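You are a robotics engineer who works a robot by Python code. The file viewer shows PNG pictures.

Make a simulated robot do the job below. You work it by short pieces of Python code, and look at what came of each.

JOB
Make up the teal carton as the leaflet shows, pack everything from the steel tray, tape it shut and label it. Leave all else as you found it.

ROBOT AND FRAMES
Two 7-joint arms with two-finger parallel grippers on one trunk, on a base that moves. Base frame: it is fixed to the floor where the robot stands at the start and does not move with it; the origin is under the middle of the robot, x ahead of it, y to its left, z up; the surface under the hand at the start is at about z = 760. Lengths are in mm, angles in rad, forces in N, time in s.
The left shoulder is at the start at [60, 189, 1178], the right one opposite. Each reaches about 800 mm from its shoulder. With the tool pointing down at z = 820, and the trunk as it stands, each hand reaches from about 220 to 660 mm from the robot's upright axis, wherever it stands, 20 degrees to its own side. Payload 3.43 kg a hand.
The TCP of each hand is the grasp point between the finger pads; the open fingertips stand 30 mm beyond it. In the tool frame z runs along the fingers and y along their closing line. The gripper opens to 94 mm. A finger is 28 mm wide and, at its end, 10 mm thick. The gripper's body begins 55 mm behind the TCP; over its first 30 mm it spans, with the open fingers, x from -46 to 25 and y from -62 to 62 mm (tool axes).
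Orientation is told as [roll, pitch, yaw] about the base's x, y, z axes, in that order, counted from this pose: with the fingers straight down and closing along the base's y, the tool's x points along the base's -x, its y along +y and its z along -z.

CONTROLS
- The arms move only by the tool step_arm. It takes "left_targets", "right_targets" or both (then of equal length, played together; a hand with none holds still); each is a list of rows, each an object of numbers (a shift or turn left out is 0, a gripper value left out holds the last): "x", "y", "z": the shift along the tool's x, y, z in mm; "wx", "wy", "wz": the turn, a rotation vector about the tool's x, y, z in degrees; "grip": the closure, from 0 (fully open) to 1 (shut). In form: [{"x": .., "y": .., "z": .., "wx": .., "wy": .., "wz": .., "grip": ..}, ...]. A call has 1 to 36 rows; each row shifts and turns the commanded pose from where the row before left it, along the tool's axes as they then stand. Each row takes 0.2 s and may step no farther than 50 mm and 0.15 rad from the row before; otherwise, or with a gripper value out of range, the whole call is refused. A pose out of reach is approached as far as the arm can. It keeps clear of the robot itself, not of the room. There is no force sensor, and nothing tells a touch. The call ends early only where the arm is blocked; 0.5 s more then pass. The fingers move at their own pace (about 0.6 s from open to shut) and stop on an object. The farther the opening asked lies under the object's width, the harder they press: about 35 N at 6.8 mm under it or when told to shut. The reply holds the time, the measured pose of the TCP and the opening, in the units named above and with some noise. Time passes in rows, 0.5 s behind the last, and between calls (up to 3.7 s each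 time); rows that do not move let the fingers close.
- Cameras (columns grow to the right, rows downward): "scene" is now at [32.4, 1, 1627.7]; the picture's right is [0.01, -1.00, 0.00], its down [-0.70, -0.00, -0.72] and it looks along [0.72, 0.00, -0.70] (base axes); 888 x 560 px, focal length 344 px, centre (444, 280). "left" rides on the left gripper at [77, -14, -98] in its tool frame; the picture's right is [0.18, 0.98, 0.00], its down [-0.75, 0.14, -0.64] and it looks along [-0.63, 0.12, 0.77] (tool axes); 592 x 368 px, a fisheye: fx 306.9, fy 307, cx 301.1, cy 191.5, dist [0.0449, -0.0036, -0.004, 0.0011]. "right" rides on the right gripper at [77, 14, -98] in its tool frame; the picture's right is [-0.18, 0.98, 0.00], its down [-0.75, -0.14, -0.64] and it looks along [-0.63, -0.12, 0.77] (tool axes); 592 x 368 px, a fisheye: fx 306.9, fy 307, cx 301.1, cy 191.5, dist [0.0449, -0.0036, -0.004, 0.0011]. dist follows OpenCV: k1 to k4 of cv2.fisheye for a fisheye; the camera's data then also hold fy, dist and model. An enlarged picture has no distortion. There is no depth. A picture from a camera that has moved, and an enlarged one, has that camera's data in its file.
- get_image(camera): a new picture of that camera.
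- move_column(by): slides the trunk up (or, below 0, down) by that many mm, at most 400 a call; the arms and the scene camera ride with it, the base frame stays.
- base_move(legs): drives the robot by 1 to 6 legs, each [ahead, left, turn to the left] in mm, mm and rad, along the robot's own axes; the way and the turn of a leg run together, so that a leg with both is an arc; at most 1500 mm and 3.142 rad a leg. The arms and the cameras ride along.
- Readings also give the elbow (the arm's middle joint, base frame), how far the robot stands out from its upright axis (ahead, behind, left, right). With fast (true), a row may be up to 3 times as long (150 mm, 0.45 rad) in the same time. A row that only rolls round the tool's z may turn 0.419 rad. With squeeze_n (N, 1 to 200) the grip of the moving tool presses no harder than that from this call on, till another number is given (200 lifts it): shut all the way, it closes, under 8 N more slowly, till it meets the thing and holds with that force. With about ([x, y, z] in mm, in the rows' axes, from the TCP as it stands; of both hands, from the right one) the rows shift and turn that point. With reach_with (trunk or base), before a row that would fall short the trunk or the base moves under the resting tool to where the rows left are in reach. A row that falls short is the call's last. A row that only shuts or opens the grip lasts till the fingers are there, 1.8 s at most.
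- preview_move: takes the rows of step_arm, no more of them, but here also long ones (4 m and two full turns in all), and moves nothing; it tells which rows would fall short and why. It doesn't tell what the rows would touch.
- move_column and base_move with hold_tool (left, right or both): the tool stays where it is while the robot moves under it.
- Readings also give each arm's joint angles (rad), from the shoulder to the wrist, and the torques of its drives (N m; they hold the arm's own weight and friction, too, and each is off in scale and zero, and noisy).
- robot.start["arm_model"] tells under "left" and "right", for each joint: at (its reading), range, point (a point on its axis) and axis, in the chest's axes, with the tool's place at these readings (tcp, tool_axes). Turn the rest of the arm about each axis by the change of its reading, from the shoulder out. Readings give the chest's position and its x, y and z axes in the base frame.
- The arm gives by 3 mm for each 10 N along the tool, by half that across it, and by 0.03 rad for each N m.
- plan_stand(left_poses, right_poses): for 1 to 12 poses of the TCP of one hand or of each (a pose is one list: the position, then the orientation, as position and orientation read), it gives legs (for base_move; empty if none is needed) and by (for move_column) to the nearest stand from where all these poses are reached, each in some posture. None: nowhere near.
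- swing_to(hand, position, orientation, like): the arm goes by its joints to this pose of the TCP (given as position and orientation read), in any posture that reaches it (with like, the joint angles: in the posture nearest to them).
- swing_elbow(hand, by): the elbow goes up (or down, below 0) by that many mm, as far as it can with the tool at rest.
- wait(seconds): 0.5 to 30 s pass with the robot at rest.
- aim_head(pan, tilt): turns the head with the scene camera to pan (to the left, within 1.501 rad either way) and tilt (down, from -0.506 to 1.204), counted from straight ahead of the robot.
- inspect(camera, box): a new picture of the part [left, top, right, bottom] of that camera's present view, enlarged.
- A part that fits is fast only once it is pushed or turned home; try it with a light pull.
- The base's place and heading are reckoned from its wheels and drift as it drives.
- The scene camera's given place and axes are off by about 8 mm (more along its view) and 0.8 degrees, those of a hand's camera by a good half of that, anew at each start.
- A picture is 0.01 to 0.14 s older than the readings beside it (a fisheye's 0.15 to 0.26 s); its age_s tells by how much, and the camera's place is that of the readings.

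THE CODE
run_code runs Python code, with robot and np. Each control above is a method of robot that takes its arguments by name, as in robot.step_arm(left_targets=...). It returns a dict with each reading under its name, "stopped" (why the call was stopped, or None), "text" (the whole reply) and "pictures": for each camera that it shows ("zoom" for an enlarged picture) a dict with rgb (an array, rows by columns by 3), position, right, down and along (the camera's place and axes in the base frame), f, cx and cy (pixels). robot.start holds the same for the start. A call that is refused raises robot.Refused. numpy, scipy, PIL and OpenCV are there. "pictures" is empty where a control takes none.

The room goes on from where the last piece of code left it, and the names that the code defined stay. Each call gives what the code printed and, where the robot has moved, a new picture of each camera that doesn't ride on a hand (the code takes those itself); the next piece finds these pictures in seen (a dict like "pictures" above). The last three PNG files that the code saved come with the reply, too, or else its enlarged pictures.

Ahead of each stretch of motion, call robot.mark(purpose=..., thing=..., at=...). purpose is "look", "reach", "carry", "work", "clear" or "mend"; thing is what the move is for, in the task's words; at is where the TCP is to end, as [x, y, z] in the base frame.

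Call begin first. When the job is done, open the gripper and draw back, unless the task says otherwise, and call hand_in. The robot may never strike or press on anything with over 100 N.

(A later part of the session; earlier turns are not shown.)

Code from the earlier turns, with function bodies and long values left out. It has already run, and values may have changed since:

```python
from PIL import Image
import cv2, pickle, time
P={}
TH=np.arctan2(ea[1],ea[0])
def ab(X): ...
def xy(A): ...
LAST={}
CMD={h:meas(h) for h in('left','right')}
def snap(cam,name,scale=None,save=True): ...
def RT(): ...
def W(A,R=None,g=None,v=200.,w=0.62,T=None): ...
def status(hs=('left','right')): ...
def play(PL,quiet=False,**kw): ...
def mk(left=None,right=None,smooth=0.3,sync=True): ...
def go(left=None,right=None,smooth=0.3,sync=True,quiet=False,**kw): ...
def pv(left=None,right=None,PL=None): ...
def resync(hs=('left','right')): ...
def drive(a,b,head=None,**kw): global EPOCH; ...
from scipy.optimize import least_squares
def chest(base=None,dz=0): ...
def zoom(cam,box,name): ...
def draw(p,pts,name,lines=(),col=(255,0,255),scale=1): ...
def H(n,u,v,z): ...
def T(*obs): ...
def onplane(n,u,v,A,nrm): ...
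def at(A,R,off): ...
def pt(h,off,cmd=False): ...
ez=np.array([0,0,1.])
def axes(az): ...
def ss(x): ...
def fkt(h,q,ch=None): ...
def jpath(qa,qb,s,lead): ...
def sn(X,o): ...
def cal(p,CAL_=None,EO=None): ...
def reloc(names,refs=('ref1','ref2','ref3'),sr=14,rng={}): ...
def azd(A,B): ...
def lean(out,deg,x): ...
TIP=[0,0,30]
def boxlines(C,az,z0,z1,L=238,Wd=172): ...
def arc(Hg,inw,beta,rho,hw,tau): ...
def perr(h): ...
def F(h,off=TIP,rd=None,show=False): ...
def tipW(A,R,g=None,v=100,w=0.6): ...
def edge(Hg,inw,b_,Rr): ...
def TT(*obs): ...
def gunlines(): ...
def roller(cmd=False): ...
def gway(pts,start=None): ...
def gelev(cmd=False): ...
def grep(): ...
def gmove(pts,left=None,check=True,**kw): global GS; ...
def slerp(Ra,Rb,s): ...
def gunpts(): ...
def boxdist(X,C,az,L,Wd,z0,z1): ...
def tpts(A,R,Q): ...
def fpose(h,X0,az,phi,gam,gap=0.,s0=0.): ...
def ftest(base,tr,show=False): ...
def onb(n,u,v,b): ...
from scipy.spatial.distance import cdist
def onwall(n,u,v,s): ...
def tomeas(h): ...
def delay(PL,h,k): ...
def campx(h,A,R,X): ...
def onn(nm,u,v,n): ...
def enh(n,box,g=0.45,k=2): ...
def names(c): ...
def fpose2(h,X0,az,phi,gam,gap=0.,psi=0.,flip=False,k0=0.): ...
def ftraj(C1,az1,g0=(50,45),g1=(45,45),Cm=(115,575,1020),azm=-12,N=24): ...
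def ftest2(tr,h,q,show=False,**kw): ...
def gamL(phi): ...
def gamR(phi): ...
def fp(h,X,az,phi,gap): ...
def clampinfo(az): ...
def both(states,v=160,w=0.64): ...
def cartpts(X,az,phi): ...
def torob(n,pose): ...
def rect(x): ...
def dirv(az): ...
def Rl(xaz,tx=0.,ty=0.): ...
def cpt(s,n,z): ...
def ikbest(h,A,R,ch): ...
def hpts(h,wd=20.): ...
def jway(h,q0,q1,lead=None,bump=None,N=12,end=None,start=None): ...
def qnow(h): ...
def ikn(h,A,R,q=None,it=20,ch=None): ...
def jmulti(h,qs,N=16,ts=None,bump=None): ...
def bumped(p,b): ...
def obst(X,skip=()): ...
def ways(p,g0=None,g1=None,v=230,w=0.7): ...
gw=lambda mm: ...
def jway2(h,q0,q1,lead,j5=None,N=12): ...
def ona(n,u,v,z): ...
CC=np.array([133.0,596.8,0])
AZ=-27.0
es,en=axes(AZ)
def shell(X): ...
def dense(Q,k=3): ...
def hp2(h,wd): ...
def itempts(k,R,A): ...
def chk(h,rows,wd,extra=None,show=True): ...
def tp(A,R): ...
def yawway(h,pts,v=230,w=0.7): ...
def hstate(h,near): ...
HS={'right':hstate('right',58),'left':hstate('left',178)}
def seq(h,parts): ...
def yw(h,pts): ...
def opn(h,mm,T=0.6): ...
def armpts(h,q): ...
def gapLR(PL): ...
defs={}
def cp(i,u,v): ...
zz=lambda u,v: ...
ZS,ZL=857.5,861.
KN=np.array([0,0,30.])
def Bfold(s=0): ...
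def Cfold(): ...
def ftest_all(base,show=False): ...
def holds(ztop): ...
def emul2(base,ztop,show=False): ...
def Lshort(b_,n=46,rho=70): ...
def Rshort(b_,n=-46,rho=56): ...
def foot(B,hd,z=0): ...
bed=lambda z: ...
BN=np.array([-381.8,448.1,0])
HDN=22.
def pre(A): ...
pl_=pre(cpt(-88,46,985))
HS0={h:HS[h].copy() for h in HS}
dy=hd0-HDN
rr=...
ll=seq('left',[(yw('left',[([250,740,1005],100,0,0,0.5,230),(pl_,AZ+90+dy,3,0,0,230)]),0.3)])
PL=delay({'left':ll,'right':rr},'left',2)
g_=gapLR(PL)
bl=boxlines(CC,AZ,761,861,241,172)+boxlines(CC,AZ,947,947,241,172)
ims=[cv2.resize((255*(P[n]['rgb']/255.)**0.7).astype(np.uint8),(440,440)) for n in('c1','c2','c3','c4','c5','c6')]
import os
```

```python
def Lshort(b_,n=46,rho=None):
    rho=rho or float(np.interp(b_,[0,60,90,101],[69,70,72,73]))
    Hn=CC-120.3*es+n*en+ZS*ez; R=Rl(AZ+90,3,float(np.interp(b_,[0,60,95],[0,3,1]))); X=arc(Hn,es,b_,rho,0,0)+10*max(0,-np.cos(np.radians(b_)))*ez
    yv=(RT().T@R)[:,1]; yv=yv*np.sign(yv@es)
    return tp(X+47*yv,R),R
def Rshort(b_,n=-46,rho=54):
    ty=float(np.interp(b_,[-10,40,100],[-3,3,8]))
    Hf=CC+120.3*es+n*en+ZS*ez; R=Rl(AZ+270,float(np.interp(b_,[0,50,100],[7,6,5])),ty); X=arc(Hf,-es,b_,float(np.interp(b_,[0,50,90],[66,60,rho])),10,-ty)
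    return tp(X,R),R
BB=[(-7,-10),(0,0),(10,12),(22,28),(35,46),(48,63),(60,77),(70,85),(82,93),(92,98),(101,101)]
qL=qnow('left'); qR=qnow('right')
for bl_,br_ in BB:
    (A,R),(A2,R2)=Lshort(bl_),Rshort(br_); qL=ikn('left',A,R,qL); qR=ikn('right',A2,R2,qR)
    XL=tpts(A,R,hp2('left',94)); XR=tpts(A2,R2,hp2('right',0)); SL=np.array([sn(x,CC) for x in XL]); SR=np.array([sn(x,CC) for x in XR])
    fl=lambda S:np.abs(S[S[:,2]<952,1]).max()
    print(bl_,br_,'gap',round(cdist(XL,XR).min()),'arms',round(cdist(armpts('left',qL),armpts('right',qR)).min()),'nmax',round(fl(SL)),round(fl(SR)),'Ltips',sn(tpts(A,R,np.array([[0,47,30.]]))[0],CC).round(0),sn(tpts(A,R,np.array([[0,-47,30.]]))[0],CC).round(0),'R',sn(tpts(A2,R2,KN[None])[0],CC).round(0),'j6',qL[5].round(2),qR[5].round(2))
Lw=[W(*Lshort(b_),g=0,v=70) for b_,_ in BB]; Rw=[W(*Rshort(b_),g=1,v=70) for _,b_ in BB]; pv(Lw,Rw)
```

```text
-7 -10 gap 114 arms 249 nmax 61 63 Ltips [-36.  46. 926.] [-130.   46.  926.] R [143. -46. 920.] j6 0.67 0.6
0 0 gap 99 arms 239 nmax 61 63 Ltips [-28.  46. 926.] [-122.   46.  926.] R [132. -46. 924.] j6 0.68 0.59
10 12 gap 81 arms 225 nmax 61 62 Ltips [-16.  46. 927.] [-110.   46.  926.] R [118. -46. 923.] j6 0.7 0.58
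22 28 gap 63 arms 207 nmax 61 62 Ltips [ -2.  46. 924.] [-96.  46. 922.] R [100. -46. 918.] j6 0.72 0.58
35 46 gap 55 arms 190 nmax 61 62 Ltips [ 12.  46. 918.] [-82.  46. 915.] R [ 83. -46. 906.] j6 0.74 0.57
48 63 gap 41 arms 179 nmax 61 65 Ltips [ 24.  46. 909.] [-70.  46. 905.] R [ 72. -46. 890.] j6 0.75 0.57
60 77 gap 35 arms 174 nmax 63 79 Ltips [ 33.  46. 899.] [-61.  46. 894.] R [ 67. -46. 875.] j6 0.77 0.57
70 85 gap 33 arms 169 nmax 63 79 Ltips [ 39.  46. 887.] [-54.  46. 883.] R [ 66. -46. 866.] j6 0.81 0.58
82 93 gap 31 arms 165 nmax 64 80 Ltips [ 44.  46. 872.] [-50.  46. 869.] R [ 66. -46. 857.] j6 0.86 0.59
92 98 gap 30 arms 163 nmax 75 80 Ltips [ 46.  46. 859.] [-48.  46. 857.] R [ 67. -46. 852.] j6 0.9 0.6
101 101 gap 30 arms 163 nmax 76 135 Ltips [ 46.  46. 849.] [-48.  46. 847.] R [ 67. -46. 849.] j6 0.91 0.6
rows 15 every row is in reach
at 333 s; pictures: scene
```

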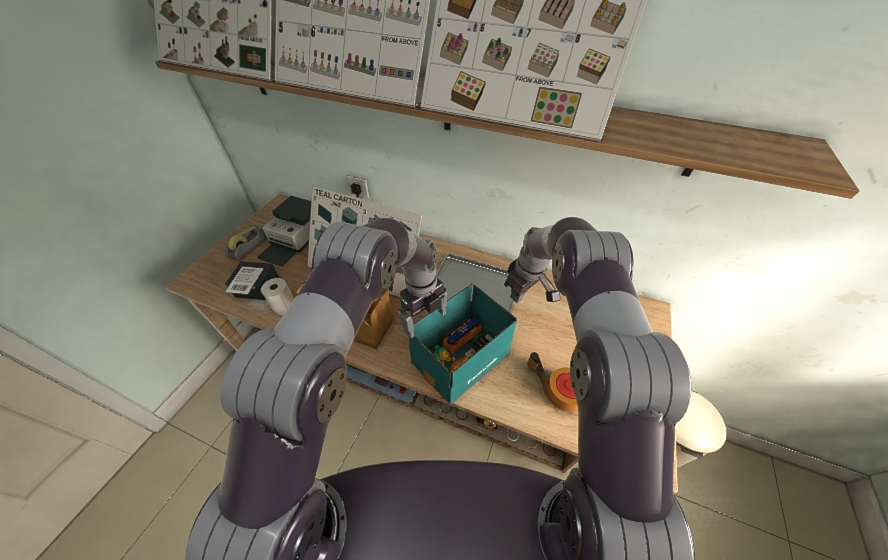

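```python
def Rshort(b_,n=-42,rho=54):
    ty=float(np.interp(b_,[-10,40,100],[-3,3,8]))
    Hf=CC+120.3*es+n*en+ZS*ez; R=Rl(AZ+270,float(np.interp(b_,[0,50,100],[7,5,4])),ty); X=arc(Hf,-es,b_,float(np.interp(b_,[0,50,90],[66,60,rho])),10,-ty)
    return tp(X,R),R
def sfold(bb,v=60):
    Lw=[];Rw=[]
    for bl_,br_ in bb:
        Lw.append(W(*Lshort(bl_),g=0,v=1e3,w=5,T=14/v)); Rw.append(W(*Rshort(br_),g=1,v=1e3,w=5,T=14/v))
    return Lw,Rw
F0={h:F(h) for h in CMD}
Lw,Rw=sfold(BB[1:5])
Lw=[W(*Lshort(-7),g=0,T=0.7)]+Lw; Rw=[W(*Rshort(-10),g=1,T=0.7)]+Rw
robot.mark(purpose='work',thing='short top flaps of the teal carton',at=[float(v) for v in xy(Lshort(101)[0])])
go(Lw,Rw,smooth=0.15,squeeze_n=200)
def rep():
    for h in CMD: d=F(h)-F0[h]; print(h,'F',np.round([d@es,d@en,d[2]],1),'tip',sn(pt(h,TIP),CC).round(1))
rep()
snap('left','l77',save=False); snap('left','l77'); snap('right','r77'); zoom('scene',[395,275,530,410],'z77')
draw(cal(P['z77']),[],'z77',boxlines(CC,AZ,761,861,241,172))
```

```text
L [122.4 655.9 948.1] err [-0.4  0.5  1.2] rot [ 0.4  0.5 -0.1] w 92.7 q [-0.35, 1.11, 0.36, 0.89, 0.08, 0.79, -2.13] tq [-2.03, -17.8, -10.38, -5.29, 0.6, -0.83, 0.03]
R [188.8 518.5 936.8] err [0.4 0.1 0.9] rot [-0.4 -0.5  0.3] w 0.2 q [-0.04, 0.98, 0.52, 0.97, 0.16, 0.63, -0.81] tq [-3.22, -12.2, -8.7, -3.11, 0.6, 0.88, 0.0]
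left F [-4.1  1.2  0.5] tip [-35.7  46.3 918.1]
right F [ 5.5 -0.2 -1.5] tip [ 83.8 -41.8 907. ]
at 335 s; pictures: scene, l77.png, r77.png, z77.png
```

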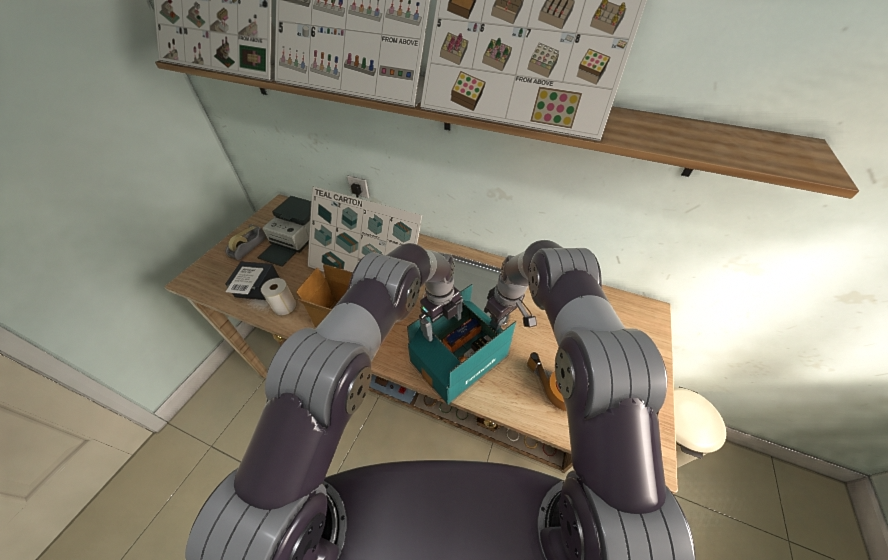

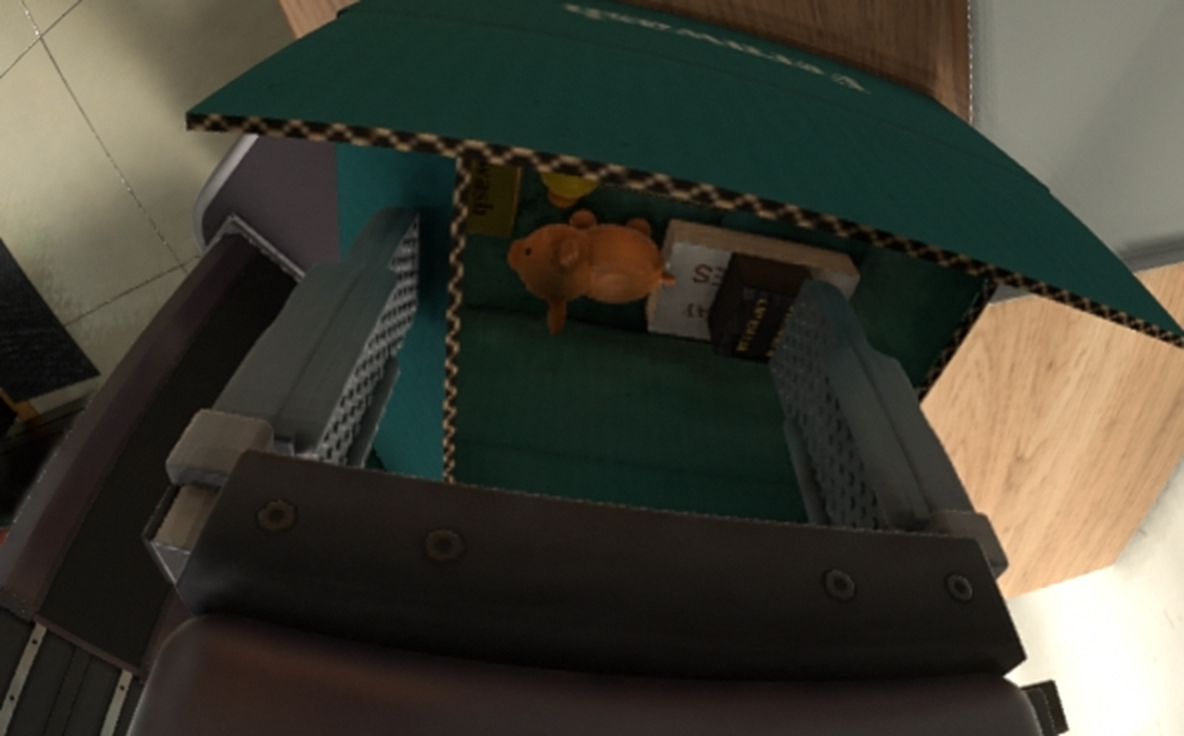

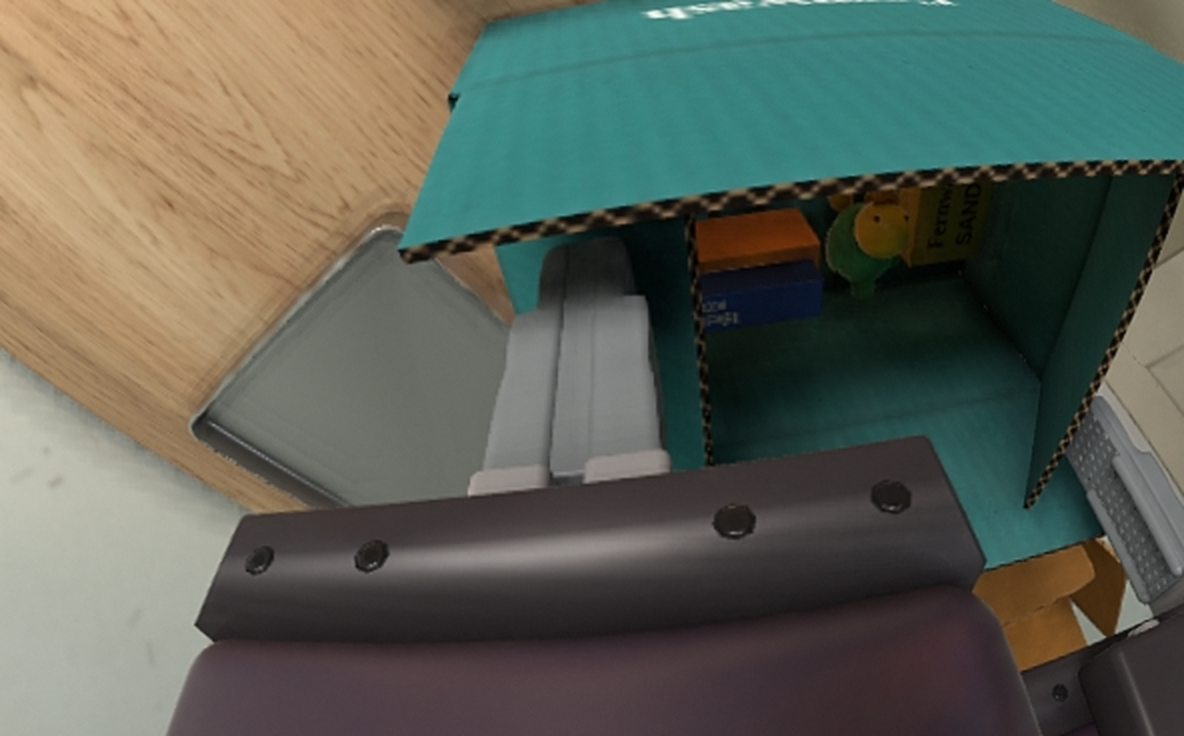

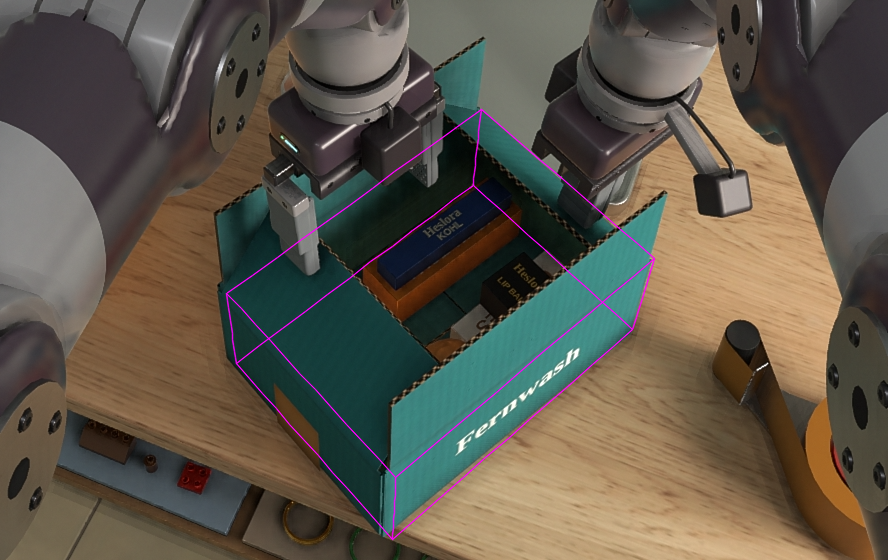

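```python
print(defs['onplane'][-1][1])
print([sn(onplane('z75',u/1.5,v/1.5,cpt(-122,0,800),es),CC).round(1) for u,v in[(425,582),(491,657),(493,700),(428,628),(590,806),(354,545)]])
zoom('scene',[412,360,462,410],'z78'); zoom('scene',[490,320,530,365],'z79')
draw(cal(P['z78']),[],'z78',boxlines(CC,AZ,761,861,244,175));draw(cal(P['z79']),[],'z79',boxlines(CC,AZ,761,861,244,175))
```

```text
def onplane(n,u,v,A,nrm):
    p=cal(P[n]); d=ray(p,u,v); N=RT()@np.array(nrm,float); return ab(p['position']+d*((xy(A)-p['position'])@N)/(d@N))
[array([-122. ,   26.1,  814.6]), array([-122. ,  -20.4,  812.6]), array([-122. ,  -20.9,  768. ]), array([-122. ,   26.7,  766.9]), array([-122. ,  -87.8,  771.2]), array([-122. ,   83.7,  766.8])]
at 335 s; pictures: z78.png, z79.png
```

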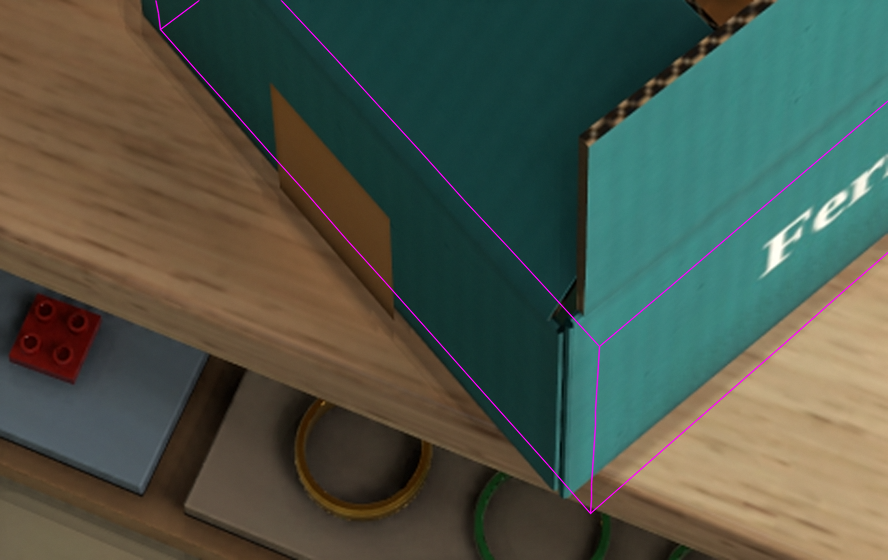

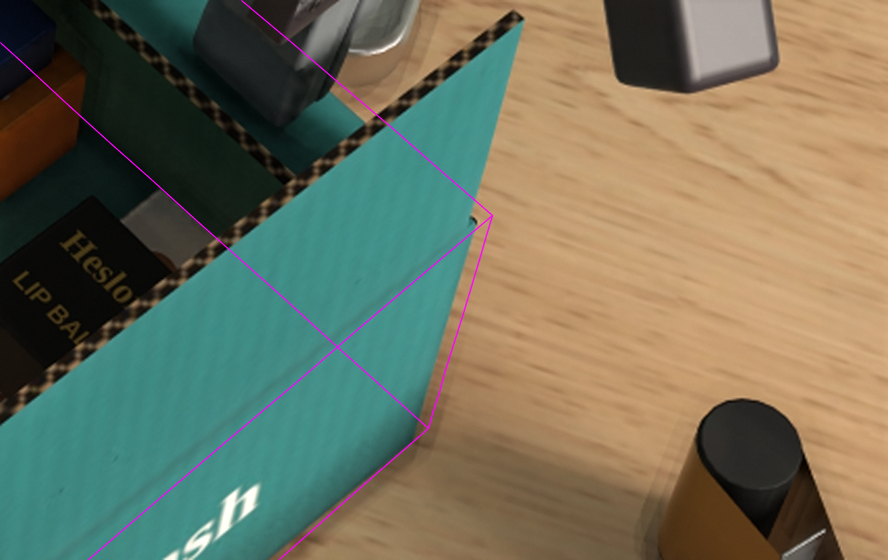

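```python
a1=H('z78',565,496,761); a2=H('z78',568,322,861); a3=H('z79',476,222,861); a4=H('z77',217,292,861); a5=H('z77',229,363,761)
print([sn(a,CC).round(1).tolist() for a in(a1,a2,a3,a4,a5)], azd(a2,a3))
for u,v in[(280,186),(393,318)]: print('foot',sn(H('z78',u,v,761),CC).round(1))
f1=H('z78',280,186,761); f2=H('z78',393,318,761)
print([sn(onplane('z78',u,v,ff,es),CC).round(1).tolist() for (u,v),ff in[((271,85),f1),((389,219),f2),((563,325),a1)]])
```

```text
[[-123.9, -80.1, 761.0], [-123.5, -78.4, 861.0], [117.7, -86.2, 861.0], [-124.9, 91.3, 861.0], [-124.1, 89.8, 761.0]] (-28.9, 241.3)
foot [-125.9   30.9  761. ]
foot [-126.6  -16.5  761. ]
[[-125.9, 30.8, 818.3], [-126.6, -16.6, 819.2], [-123.9, -77.1, 857.8]]
at 335 s; pictures: none, as the robot has not moved
```

```python
CC=CC-3*es+3.8*en; AZ=-28.7; es,en=axes(AZ)
nL=sn(pt('left',[0,47,30],True),CC)[1]; nL2=sn(pt('left',[0,-47,30],True),CC)[1]; nR=sn(pt('right',TIP,True),CC)[1]; print(nL,nL2,nR)
NL=42.; NR=-43.
def sfold(bb,v=60):
    Lw=[];Rw=[]
    for bl_,br_ in bb:
        Lw.append(W(*Lshort(bl_,n=NL),g=0,v=1e3,w=5,T=14/v)); Rw.append(W(*Rshort(br_,n=NR),g=1,v=1e3,w=5,T=14/v))
    return Lw,Rw
go(*sfold(BB[5:8]),smooth=0.15); rep()
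snap('left','l78',save=False); snap('left','l78'); snap('right','r78'); zoom('scene',[395,275,530,410],'z80')
draw(cal(P['z80']),[],'z80',boxlines(CC,AZ,761,861,244,175))
```

```text
42.63161014735497 39.844283844514194 -43.22567270683491
L [146.3 642.3 915.7] err [ 1.  -1.7  0.5] rot [0.1 0.3 0.2] w 92.6 q [-0.37, 1.33, 0.26, 0.7, 0.08, 0.85, -2.14] tq [-1.18, -19.16, -9.95, -5.29, 0.23, -0.85, 0.0]
R [169.8 529.3 897.4] err [-1.5  0.9  1.7] rot [ 0.  -0.5 -0. ] w 0.2 q [-0.06, 1.1, 0.51, 0.91, 0.23, 0.63, -0.81] tq [-1.93, -12.39, -7.97, -2.92, 0.33, 0.27, 0.04]
left F [-2.9 -0.7 -0.2] tip [ -6.   41.  885.8]
right F [ 2.1 -0.7  1.1] tip [ 64.5 -42.8 867.7]
at 337 s; pictures: scene, l78.png, r78.png, z80.png
```

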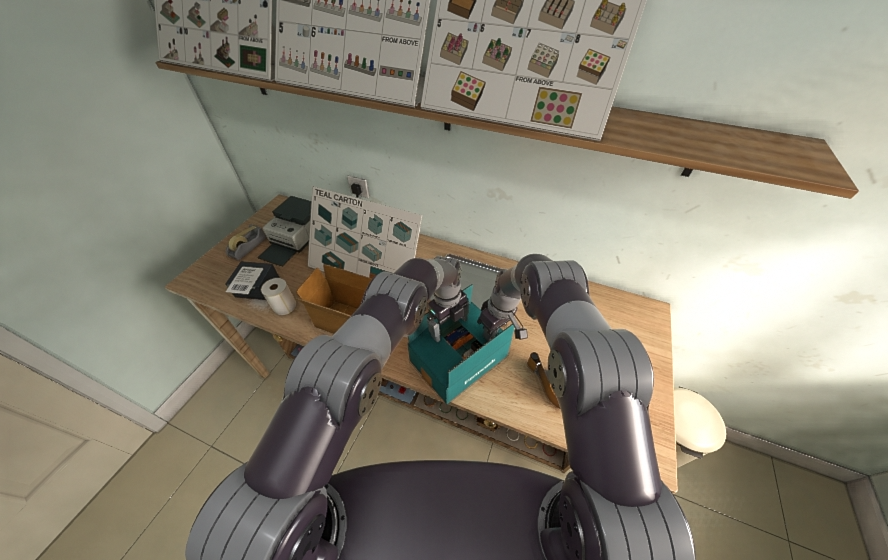

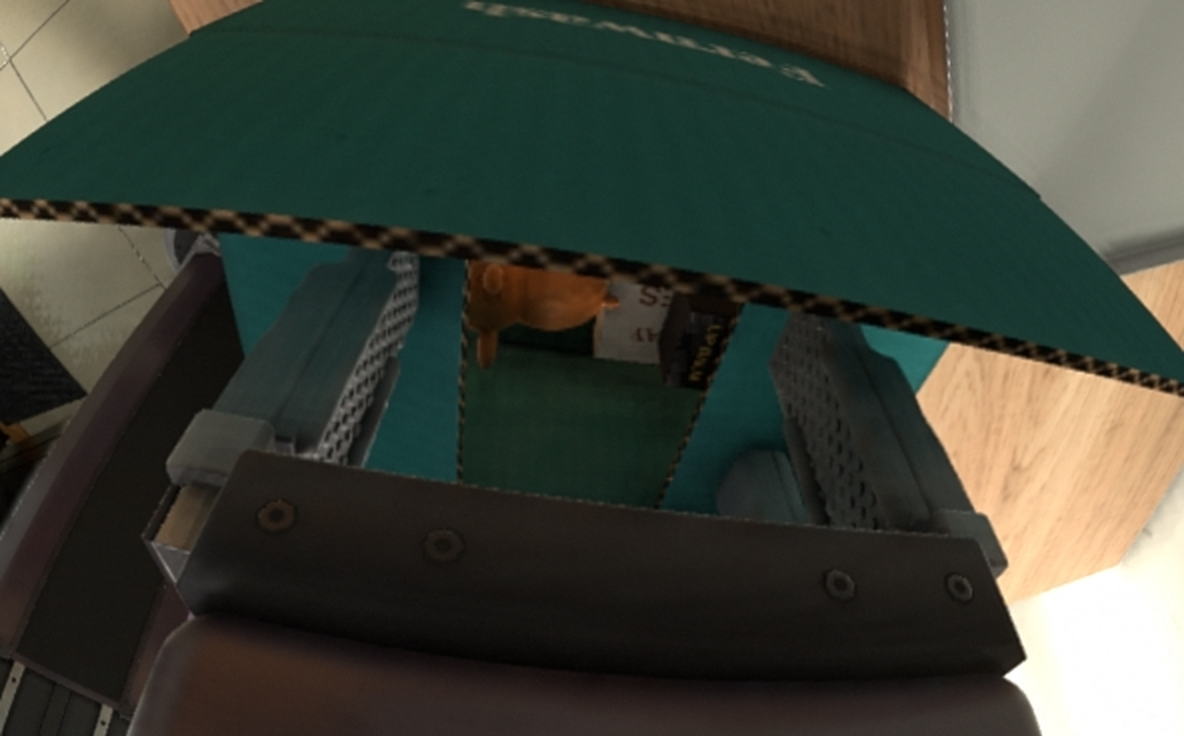

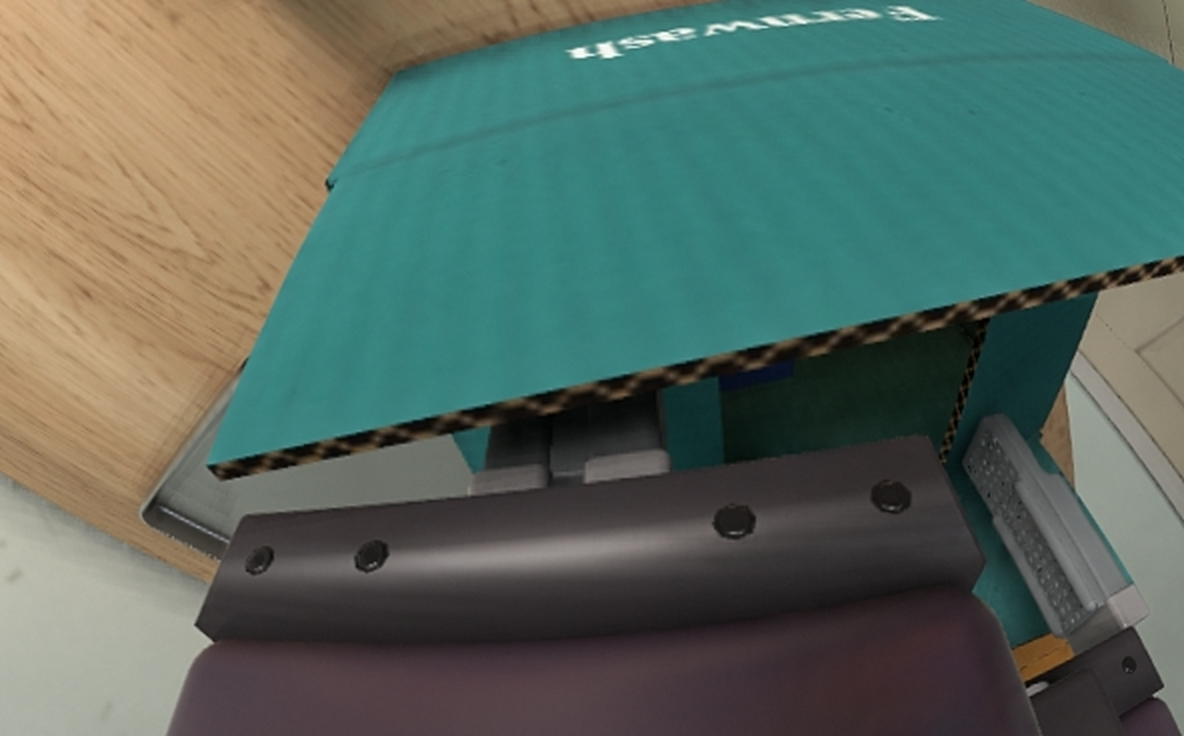

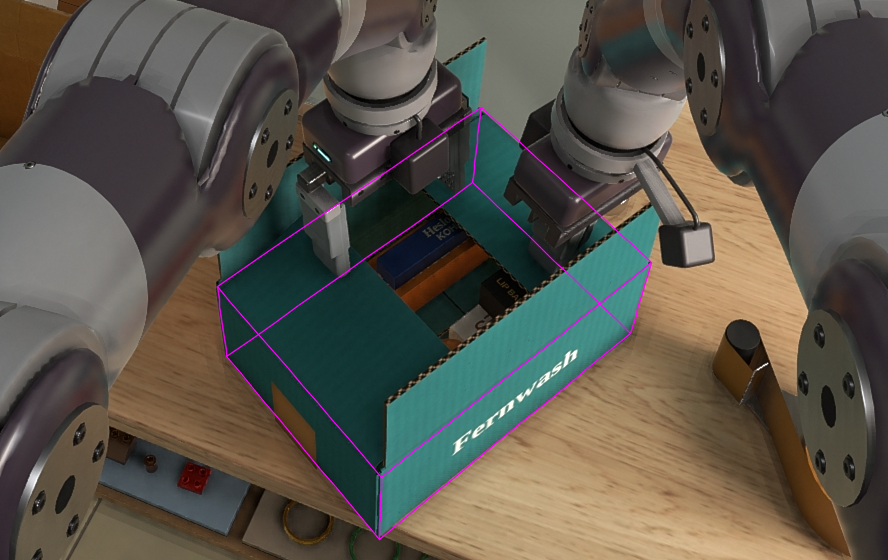

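```python
go(*sfold([(82,91),(90,95)],45),smooth=0.1); rep()
if max(perr('left')[2],perr('right')[2])<4.5:
    go(*sfold([(97,100),(103,103)],40),smooth=0.1); rep()
snap('left','l79',save=False); snap('left','l79'); zoom('scene',[395,275,530,410],'z81')
draw(cal(P['z81']),[],'z81',boxlines(CC,AZ,761,861,244,175))
```

```text
L [151.1 639.  892.4] err [-0.1 -1.7  2.2] rot [0.  0.1 0. ] w 92.4 q [-0.38, 1.49, 0.17, 0.58, 0.07, 0.92, -2.12] tq [-1.68, -17.93, -9.32, -5.02, 0.33, -0.57, 0.02]
R [170.2 528.6 887.2] err [-1.8  0.3  2.6] rot [-0.1 -0.3 -0.1] w 0.2 q [-0.06, 1.15, 0.49, 0.87, 0.24, 0.66, -0.82] tq [-0.49, -13.13, -8.72, -3.57, 0.07, -0.65, -0.04]
left F [-2.3  0.5  0.4] tip [ -0.7  40.5 862.4]
right F [-1.9 -2.   3.2] tip [ 64.7 -43.6 857.5]
L [152.4 640.2 877.4] err [ 1.5 -0.7  1.6] rot [ 0.3  0.2 -0.1] w 92.4 q [-0.38, 1.57, 0.13, 0.52, 0.06, 0.94, -2.11] tq [-1.2, -17.79, -9.21, -4.91, 0.44, -0.64, 0.04]
R [171.  529.3 880.2] err [-2.   1.5  2.7] rot [-0.1 -0.3 -0.2] w 0.2 q [-0.05, 1.18, 0.48, 0.85, 0.24, 0.66, -0.83] tq [-1.18, -12.59, -8.06, -3.22, 0.18, -0.15, -0.06]
left F [-2.6  0.5  0.7] tip [ -0.3  42.2 847.4]
right F [ 0.1 -1.1  2.4] tip [ 64.9 -42.6 850.5]
at 339 s; pictures: scene, l79.png, z81.png
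```

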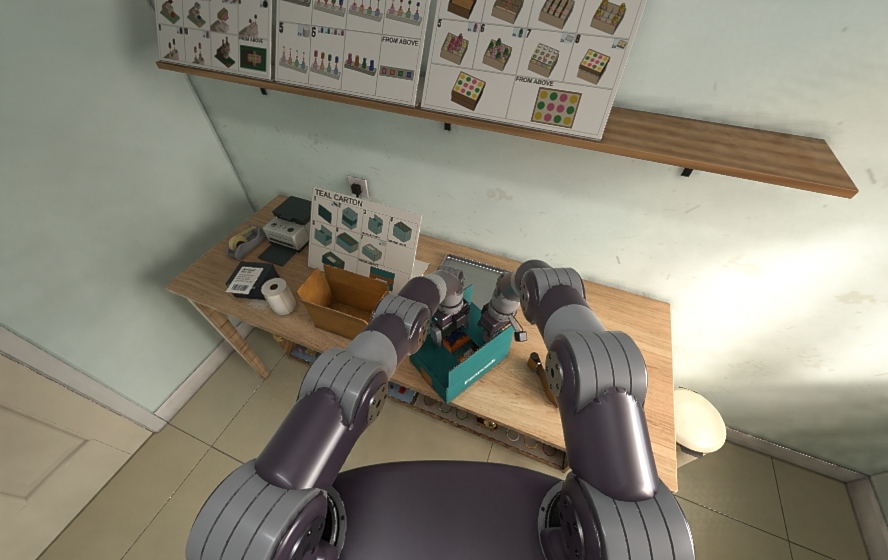

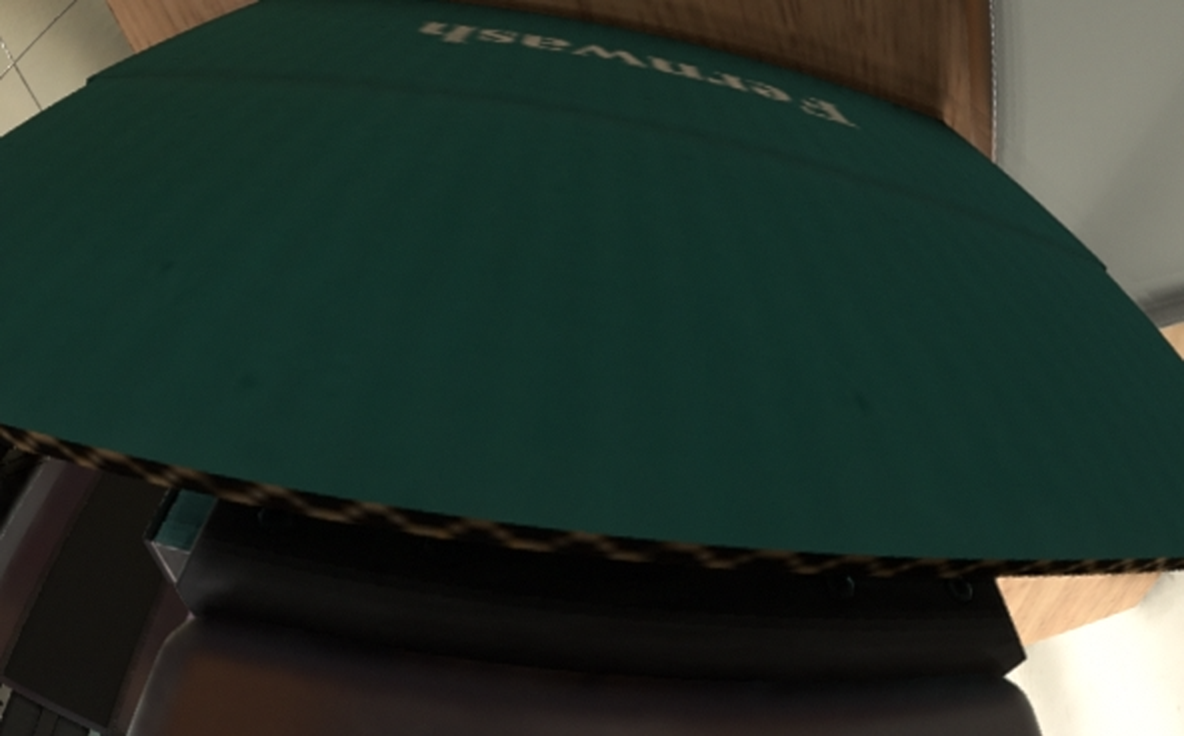

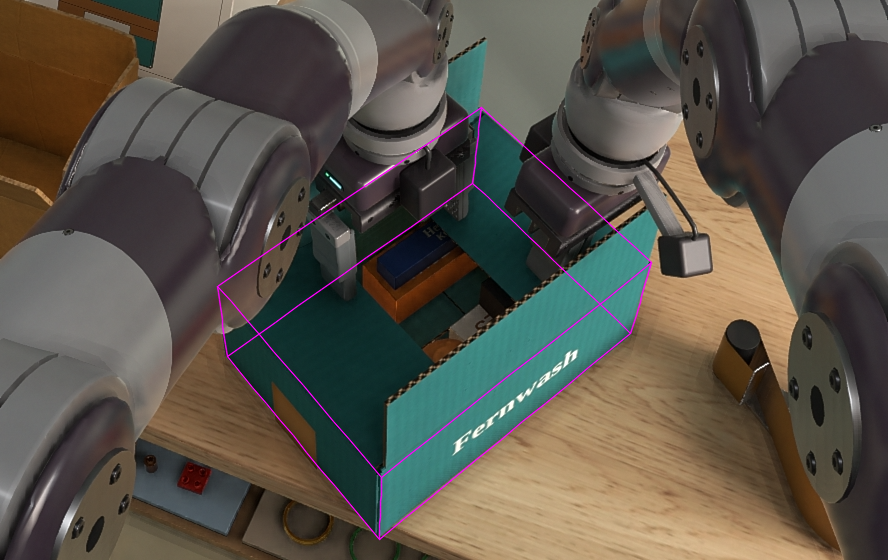

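```python
print('Bfar top',[ (sn(X,CC).round(1),e) for X,e in [T(('r77',402/2,255/2),('z77',665,192))]], 'hinge',[ (sn(X,CC).round(1),e) for X,e in [T(('r77',452/2,99/2),('z79',474,221))]])
for n,uv in(('r78',(213/2,472/2)),('r78',(700/2,368/2)),('r78',(1150/2,268/2)),('z81',(387,401)),('z81',(520,305))): print(n,[sn(H(n,*uv,z),CC).round(1).tolist() for z in(945,948)])
print([sn(H('z81',*uv,947),CC).round(1).tolist() for uv in[(485,39)]],[sn(H('l79',u/2,v/2,947),CC).round(1).tolist() for u,v in[(20,438),(600,548),(1160,566)]])
```

```text
Bfar top [(array([114.2, -86.9, 952.4]), [0.9, 0.9])] hinge [(array([117.3, -88.6, 871.2]), [0.6, 0.6])]
r78 [[118.3, -83.3, 945.0], [114.9, -86.2, 948.0]]
r78 [[50.9, -83.0, 945.0], [51.3, -85.8, 948.0]]
r78 [[-21.2, -82.9, 945.0], [-16.6, -85.8, 948.0]]
z81 [[-114.4, -81.2, 945.0], [-115.4, -82.3, 948.0]]
z81 [[-11.0, -84.3, 945.0], [-12.4, -85.3, 948.0]]
[[115.7, 85.4, 947.0]] [[-63.0, 86.6, 947.0], [-12.0, 86.1, 947.0], [56.3, 86.2, 947.0]]
at 339 s; pictures: none, as the robot has not moved
```

```python
RRv=lean(-en,24,-en); HB=CC-86*en+4*es+ZL*ez
Ac,Rc=tomeas('right'); q0=qnow('right')
A1=Ac+[0,0,118]-4*en; q1=ikn('right',A1,Rc,q0)
Ae=tp(edge(HB,en,0,100),RRv); qe=ikn('right',Ae,RRv,[0.05,0.7,0.65,1.6,-1.0,-0.35,0.26],30); print(q1.round(2).tolist(),qe.round(2).tolist())
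p=jway2('right',q1,qe,[(0,1)]*5+[(0,0.85),(0,1)],j5=(0.25,0.62),N=12)
d0=A1-fkt('right',q1)[0]; d1=Ae-fkt('right',qe)[0]
p=[(A+d0*(1-(i+1)/12)+d1*(i+1)/12,R) for i,(A,R) in enumerate(p)]
XL=tpts(*tomeas('left'),hp2('left',94))
for A,R in p: print(sn(A+30*(RT().T@R)[:,2],CC).round(0),round(shell(tpts(A,R,hp2('right',0)))),round(cdist(XL,tpts(A,R,hp2('right',0))).min()))
```

```text
[-0.04, 0.88, 0.43, 1.12, 0.22, 0.76, -0.81] [-0.06, 0.6, 0.56, 1.78, -1.05, -0.28, 0.44]
[ 79. -54. 960.] 19 45
[ 89. -59. 957.] 13 53
[ 97. -63. 955.] 9 58
[ 98. -61. 955.] 10 60
[ 98. -60. 955.] 11 62
[ 98. -59. 957.] 13 63
[ 98. -58. 960.] 14 64
[ 95. -57. 964.] 16 65
[ 84. -53. 968.] 22 61
[ 61. -48. 972.] 29 50
[ 32. -63. 967.] 15 52
[  4. -86. 961.] 13 73
at 339 s; pictures: none, as the robot has not moved
```

```python
def wway(h,q0,q1,pts,lead6=(0,1),j5=None,lead7=(0,1),N=12,off=TIP,ends=None):
    "the point at off runs along pts [(s,point)], the wrist joints run from q0 to q1"
    q0=np.array(q0,float); q1=np.array(q1,float); out=[]; qs=[]; ch=chest()
    for s in np.linspace(0,1,N+1)[1:]:
        q=jpath(q0,q1,s,[(0,1)]*5+[lead6,lead7])
        if j5: t=np.interp(s,[0,j5[0],j5[1],1],[q0[4],0,0,q1[4]]); q[6]+=q[4]-t; q[4]=t
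        X=np.array([np.interp(s,[p[0] for p in pts],[p[1][j] for p in pts]) for j in range(3)]); qi=q.copy()
        def f(u):
            q[:4]=u; A,R=fkt(h,q,ch); return np.r_[A+RT().T@R@np.array(off,float)-X,(u-qi[:4])*3]
        u=least_squares(f,qi[:4]).x; q[:4]=u; A,R=fkt(h,q,ch); out.append((at(X,R,off),R)); qs.append(q.copy())
    if ends is not None: out[-1]=ends
    return out,np.array(qs)
t0=pt('right',TIP,True); t1=A1+30*(RT().T@Rc)[:,2]; te=edge(HB,en,0,100)
p,qs=wway('right',q1,qe,[(0,t1),(.5,(t1+te)/2+[0,0,12]),(.85,te+[0,0,8]+3*es),(1,te)],lead6=(0,.85),j5=(.25,.62),ends=(Ae,RRv))
for (A,R),q in zip(p,qs): print(sn(A+30*(RT().T@R)[:,2],CC).round(0),round(shell(tpts(A,R,hp2('right',0)))),round(cdist(XL,tpts(A,R,hp2('right',0))).min()),q.round(2).tolist())
Rw=[W(A1,Rc,v=170)]+ways(p)+[tipW(edge(HB,en,0.5,91),RRv,v=50)]
PL=mk(right=Rw); pv(PL=PL)
```

```text
[ 62. -50. 967.] 27 34 [-0.08, 0.83, 0.44, 1.2, 0.15, 0.66, -0.73]
[ 57. -54. 969.] 26 31 [-0.11, 0.78, 0.46, 1.29, 0.07, 0.56, -0.66]
[ 51. -57. 971.] 24 30 [-0.14, 0.73, 0.47, 1.38, 0.0, 0.45, -0.59]
[ 46. -60. 972.] 23 35 [-0.14, 0.69, 0.49, 1.46, 0.0, 0.35, -0.59]
[ 41. -63. 974.] 23 42 [-0.15, 0.65, 0.5, 1.53, 0.0, 0.25, -0.59]
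[ 36. -67. 975.] 23 47 [-0.15, 0.61, 0.51, 1.6, 0.0, 0.15, -0.59]
[ 29. -71. 974.] 21 55 [-0.16, 0.59, 0.53, 1.67, 0.0, 0.05, -0.6]
[ 22. -76. 972.] 19 63 [-0.17, 0.57, 0.55, 1.73, -0.13, -0.06, -0.47]
[ 15. -80. 971.] 18 68 [-0.15, 0.56, 0.56, 1.78, -0.36, -0.16, -0.24]
[  8. -85. 969.] 18 73 [-0.11, 0.55, 0.57, 1.82, -0.59, -0.26, -0.01]
[  6. -86. 965.] 16 73 [-0.08, 0.57, 0.57, 1.81, -0.82, -0.28, 0.22]
[  4. -86. 961.] 13 73 [-0.06, 0.6, 0.56, 1.78, -1.05, -0.28, 0.44]
rows 11 every row is in reach
at 339 s; pictures: scene
```

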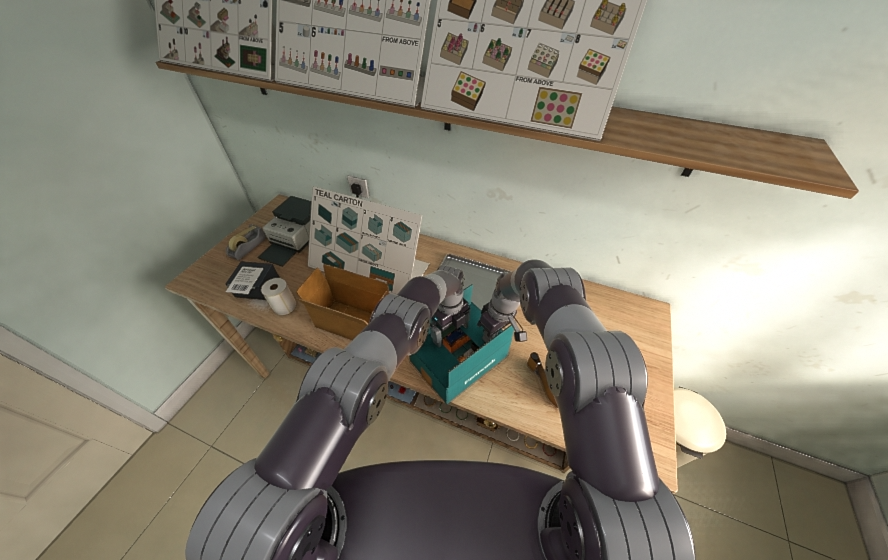

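```python
Rw=[W(A1,Rc,v=170)]+ways(p,w=0.45)+[tipW(edge(HB,en,0.5,92),RRv,v=50)]
PL=mk(right=Rw); pv(PL=PL)
robot.mark(purpose='reach',thing='long top flap of the teal carton',at=[float(v) for v in Rw[-1]['p']])
play(PL); status(['left']); rep()
snap('right','r80',save=False); snap('right','r80'); zoom('scene',[395,275,530,410],'z82')
draw(cal(P['z82']),[],'z82',boxlines(CC,AZ,761,861,244,175))
```

```text
rows 14 every row is in reach
R [ 87.4 513.6 981.4] err [-1.4 -0.6  1. ] rot [ 0.1 -0.2 -0.2] w 0.2 q [-0.06, 0.07, 1.57, 0.97, 0.94, 0.3, -1.5] tq [-0.76, -8.45, -9.17, -3.48, 0.12, -0.04, 0.02]
L [151.  640.5 877.7] err [ 0.  -0.4  1.9] rot [ 0.  -0.2 -0. ] w 91.9 q [-0.38, 1.58, 0.07, 0.59, 0.07, 0.91, -2.12] tq [-0.85, -16.72, -8.35, -3.9, 0.21, -0.19, 0.05]
left F [-0.4  0.6  1.1] tip [ -1.5  41.8 847.7]
right F [ 0.1  1.1 -2. ] tip [  3.2 -86.3 954. ]
at 342 s; pictures: scene, r80.png, z82.png
```

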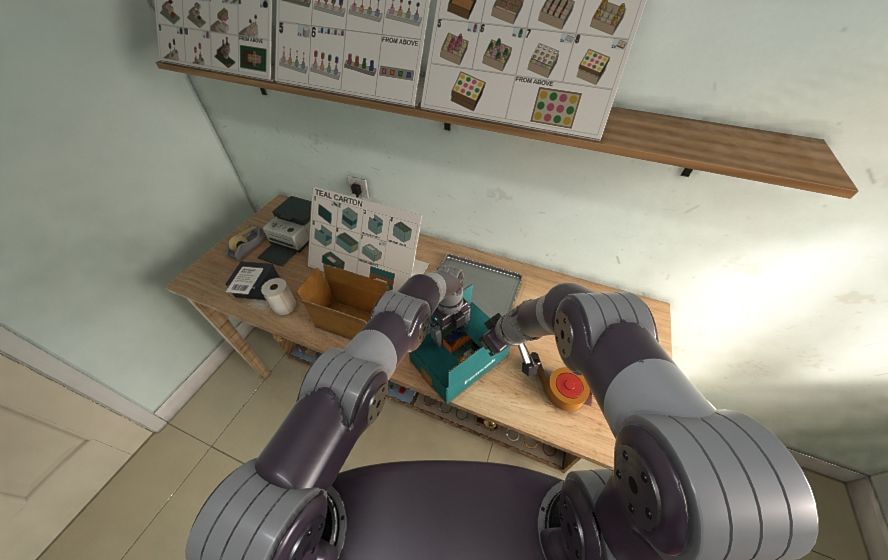

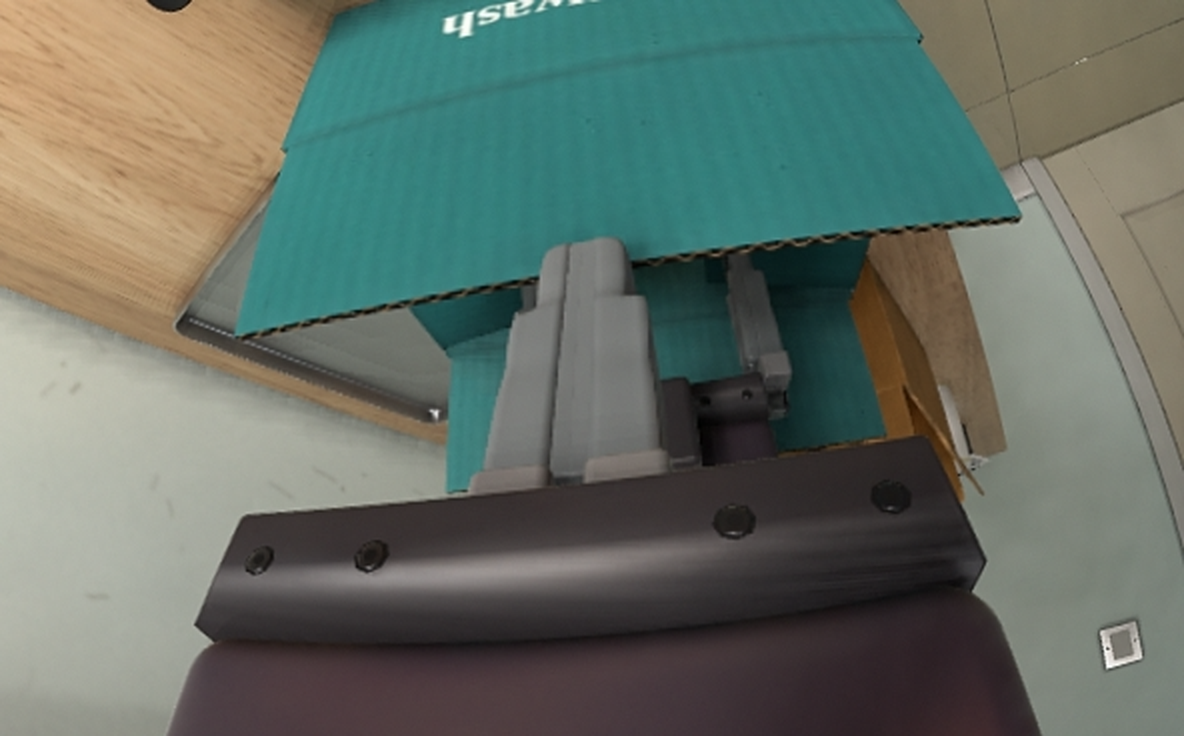

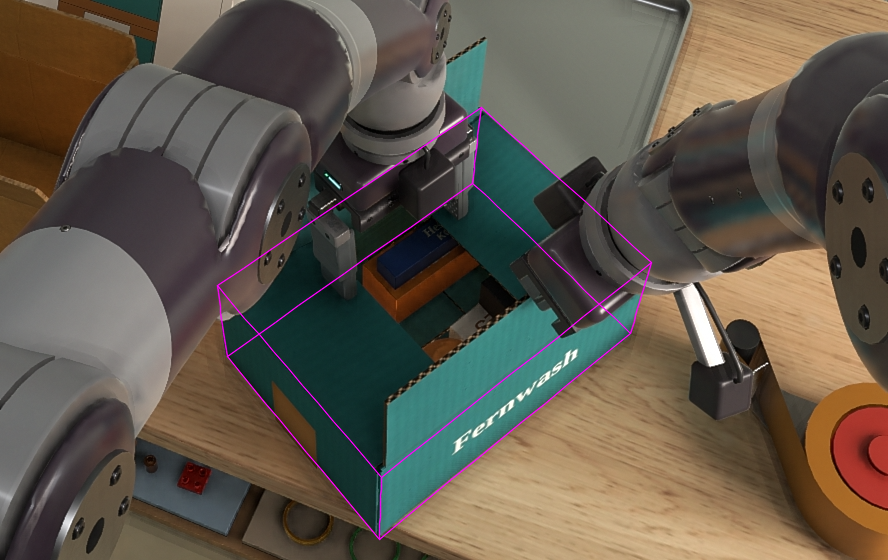

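```python
Rw1=[tipW(edge(HB,en,0.5,82),RRv,v=30)]+[tipW(edge(HB,en,b_,Rr),lean(-en,t,-en),v=50) for b_,Rr,t in[(6,81.5,24),(14,81.5,25),(23,82,26),(32,83,28)]]
Rw2=[tipW(edge(HB,en,41,86),lean(-en,31,-en),v=50)]+[tipW(arc(HB,en,b_,rho,14,t),lean(-en,t,-en),v=60) for b_,rho,t in[(52,83,33),(62,78,35),(73,72,36),(83,67,36),(90,64,36)]]
pv(right=Rw1+Rw2)
q=qnow('right')
for w in Rw1+Rw2: q=ikn('right',ab(w['p']),w['R'],q,6)
print(q.round(2).tolist())
F0['right']=F('right')
robot.mark(purpose='work',thing='long top flap of the teal carton',at=[float(v) for v in Rw2[-1]['p']])
go(right=Rw1,smooth=0.15); rep()
snap('right','r81',save=False); snap('right','r81'); zoom('scene',[395,275,530,410],'z83')
draw(cal(P['z83']),[],'z83',boxlines(CC,AZ,761,861,244,175))
```

```text
rows 14 every row is in reach
IK err right 6.8
IK err right 26.7
IK err right 41.5
IK err right 35.6
IK err right 18.3
IK err right 10.5
[-0.1, 0.58, 1.64, 0.4, 1.64, 0.34, -2.15]
R [108.2 551.  962.3] err [-0.4  0.5  4.4] rot [ 0.1 -0.3  0. ] w 0.2 q [-0.11, 0.27, 1.52, 0.81, 1.15, 0.29, -1.66] tq [0.19, -6.26, -5.25, -1.73, -0.13, -0.36, 0.05]
left F [0.3 0.1 1.7] tip [ -1.5  41.8 848.2]
right F [-1.3  1.   8.1] tip [  3.5 -41.6 935.9]
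at 344 s; pictures: scene, r81.png, z83.png
```

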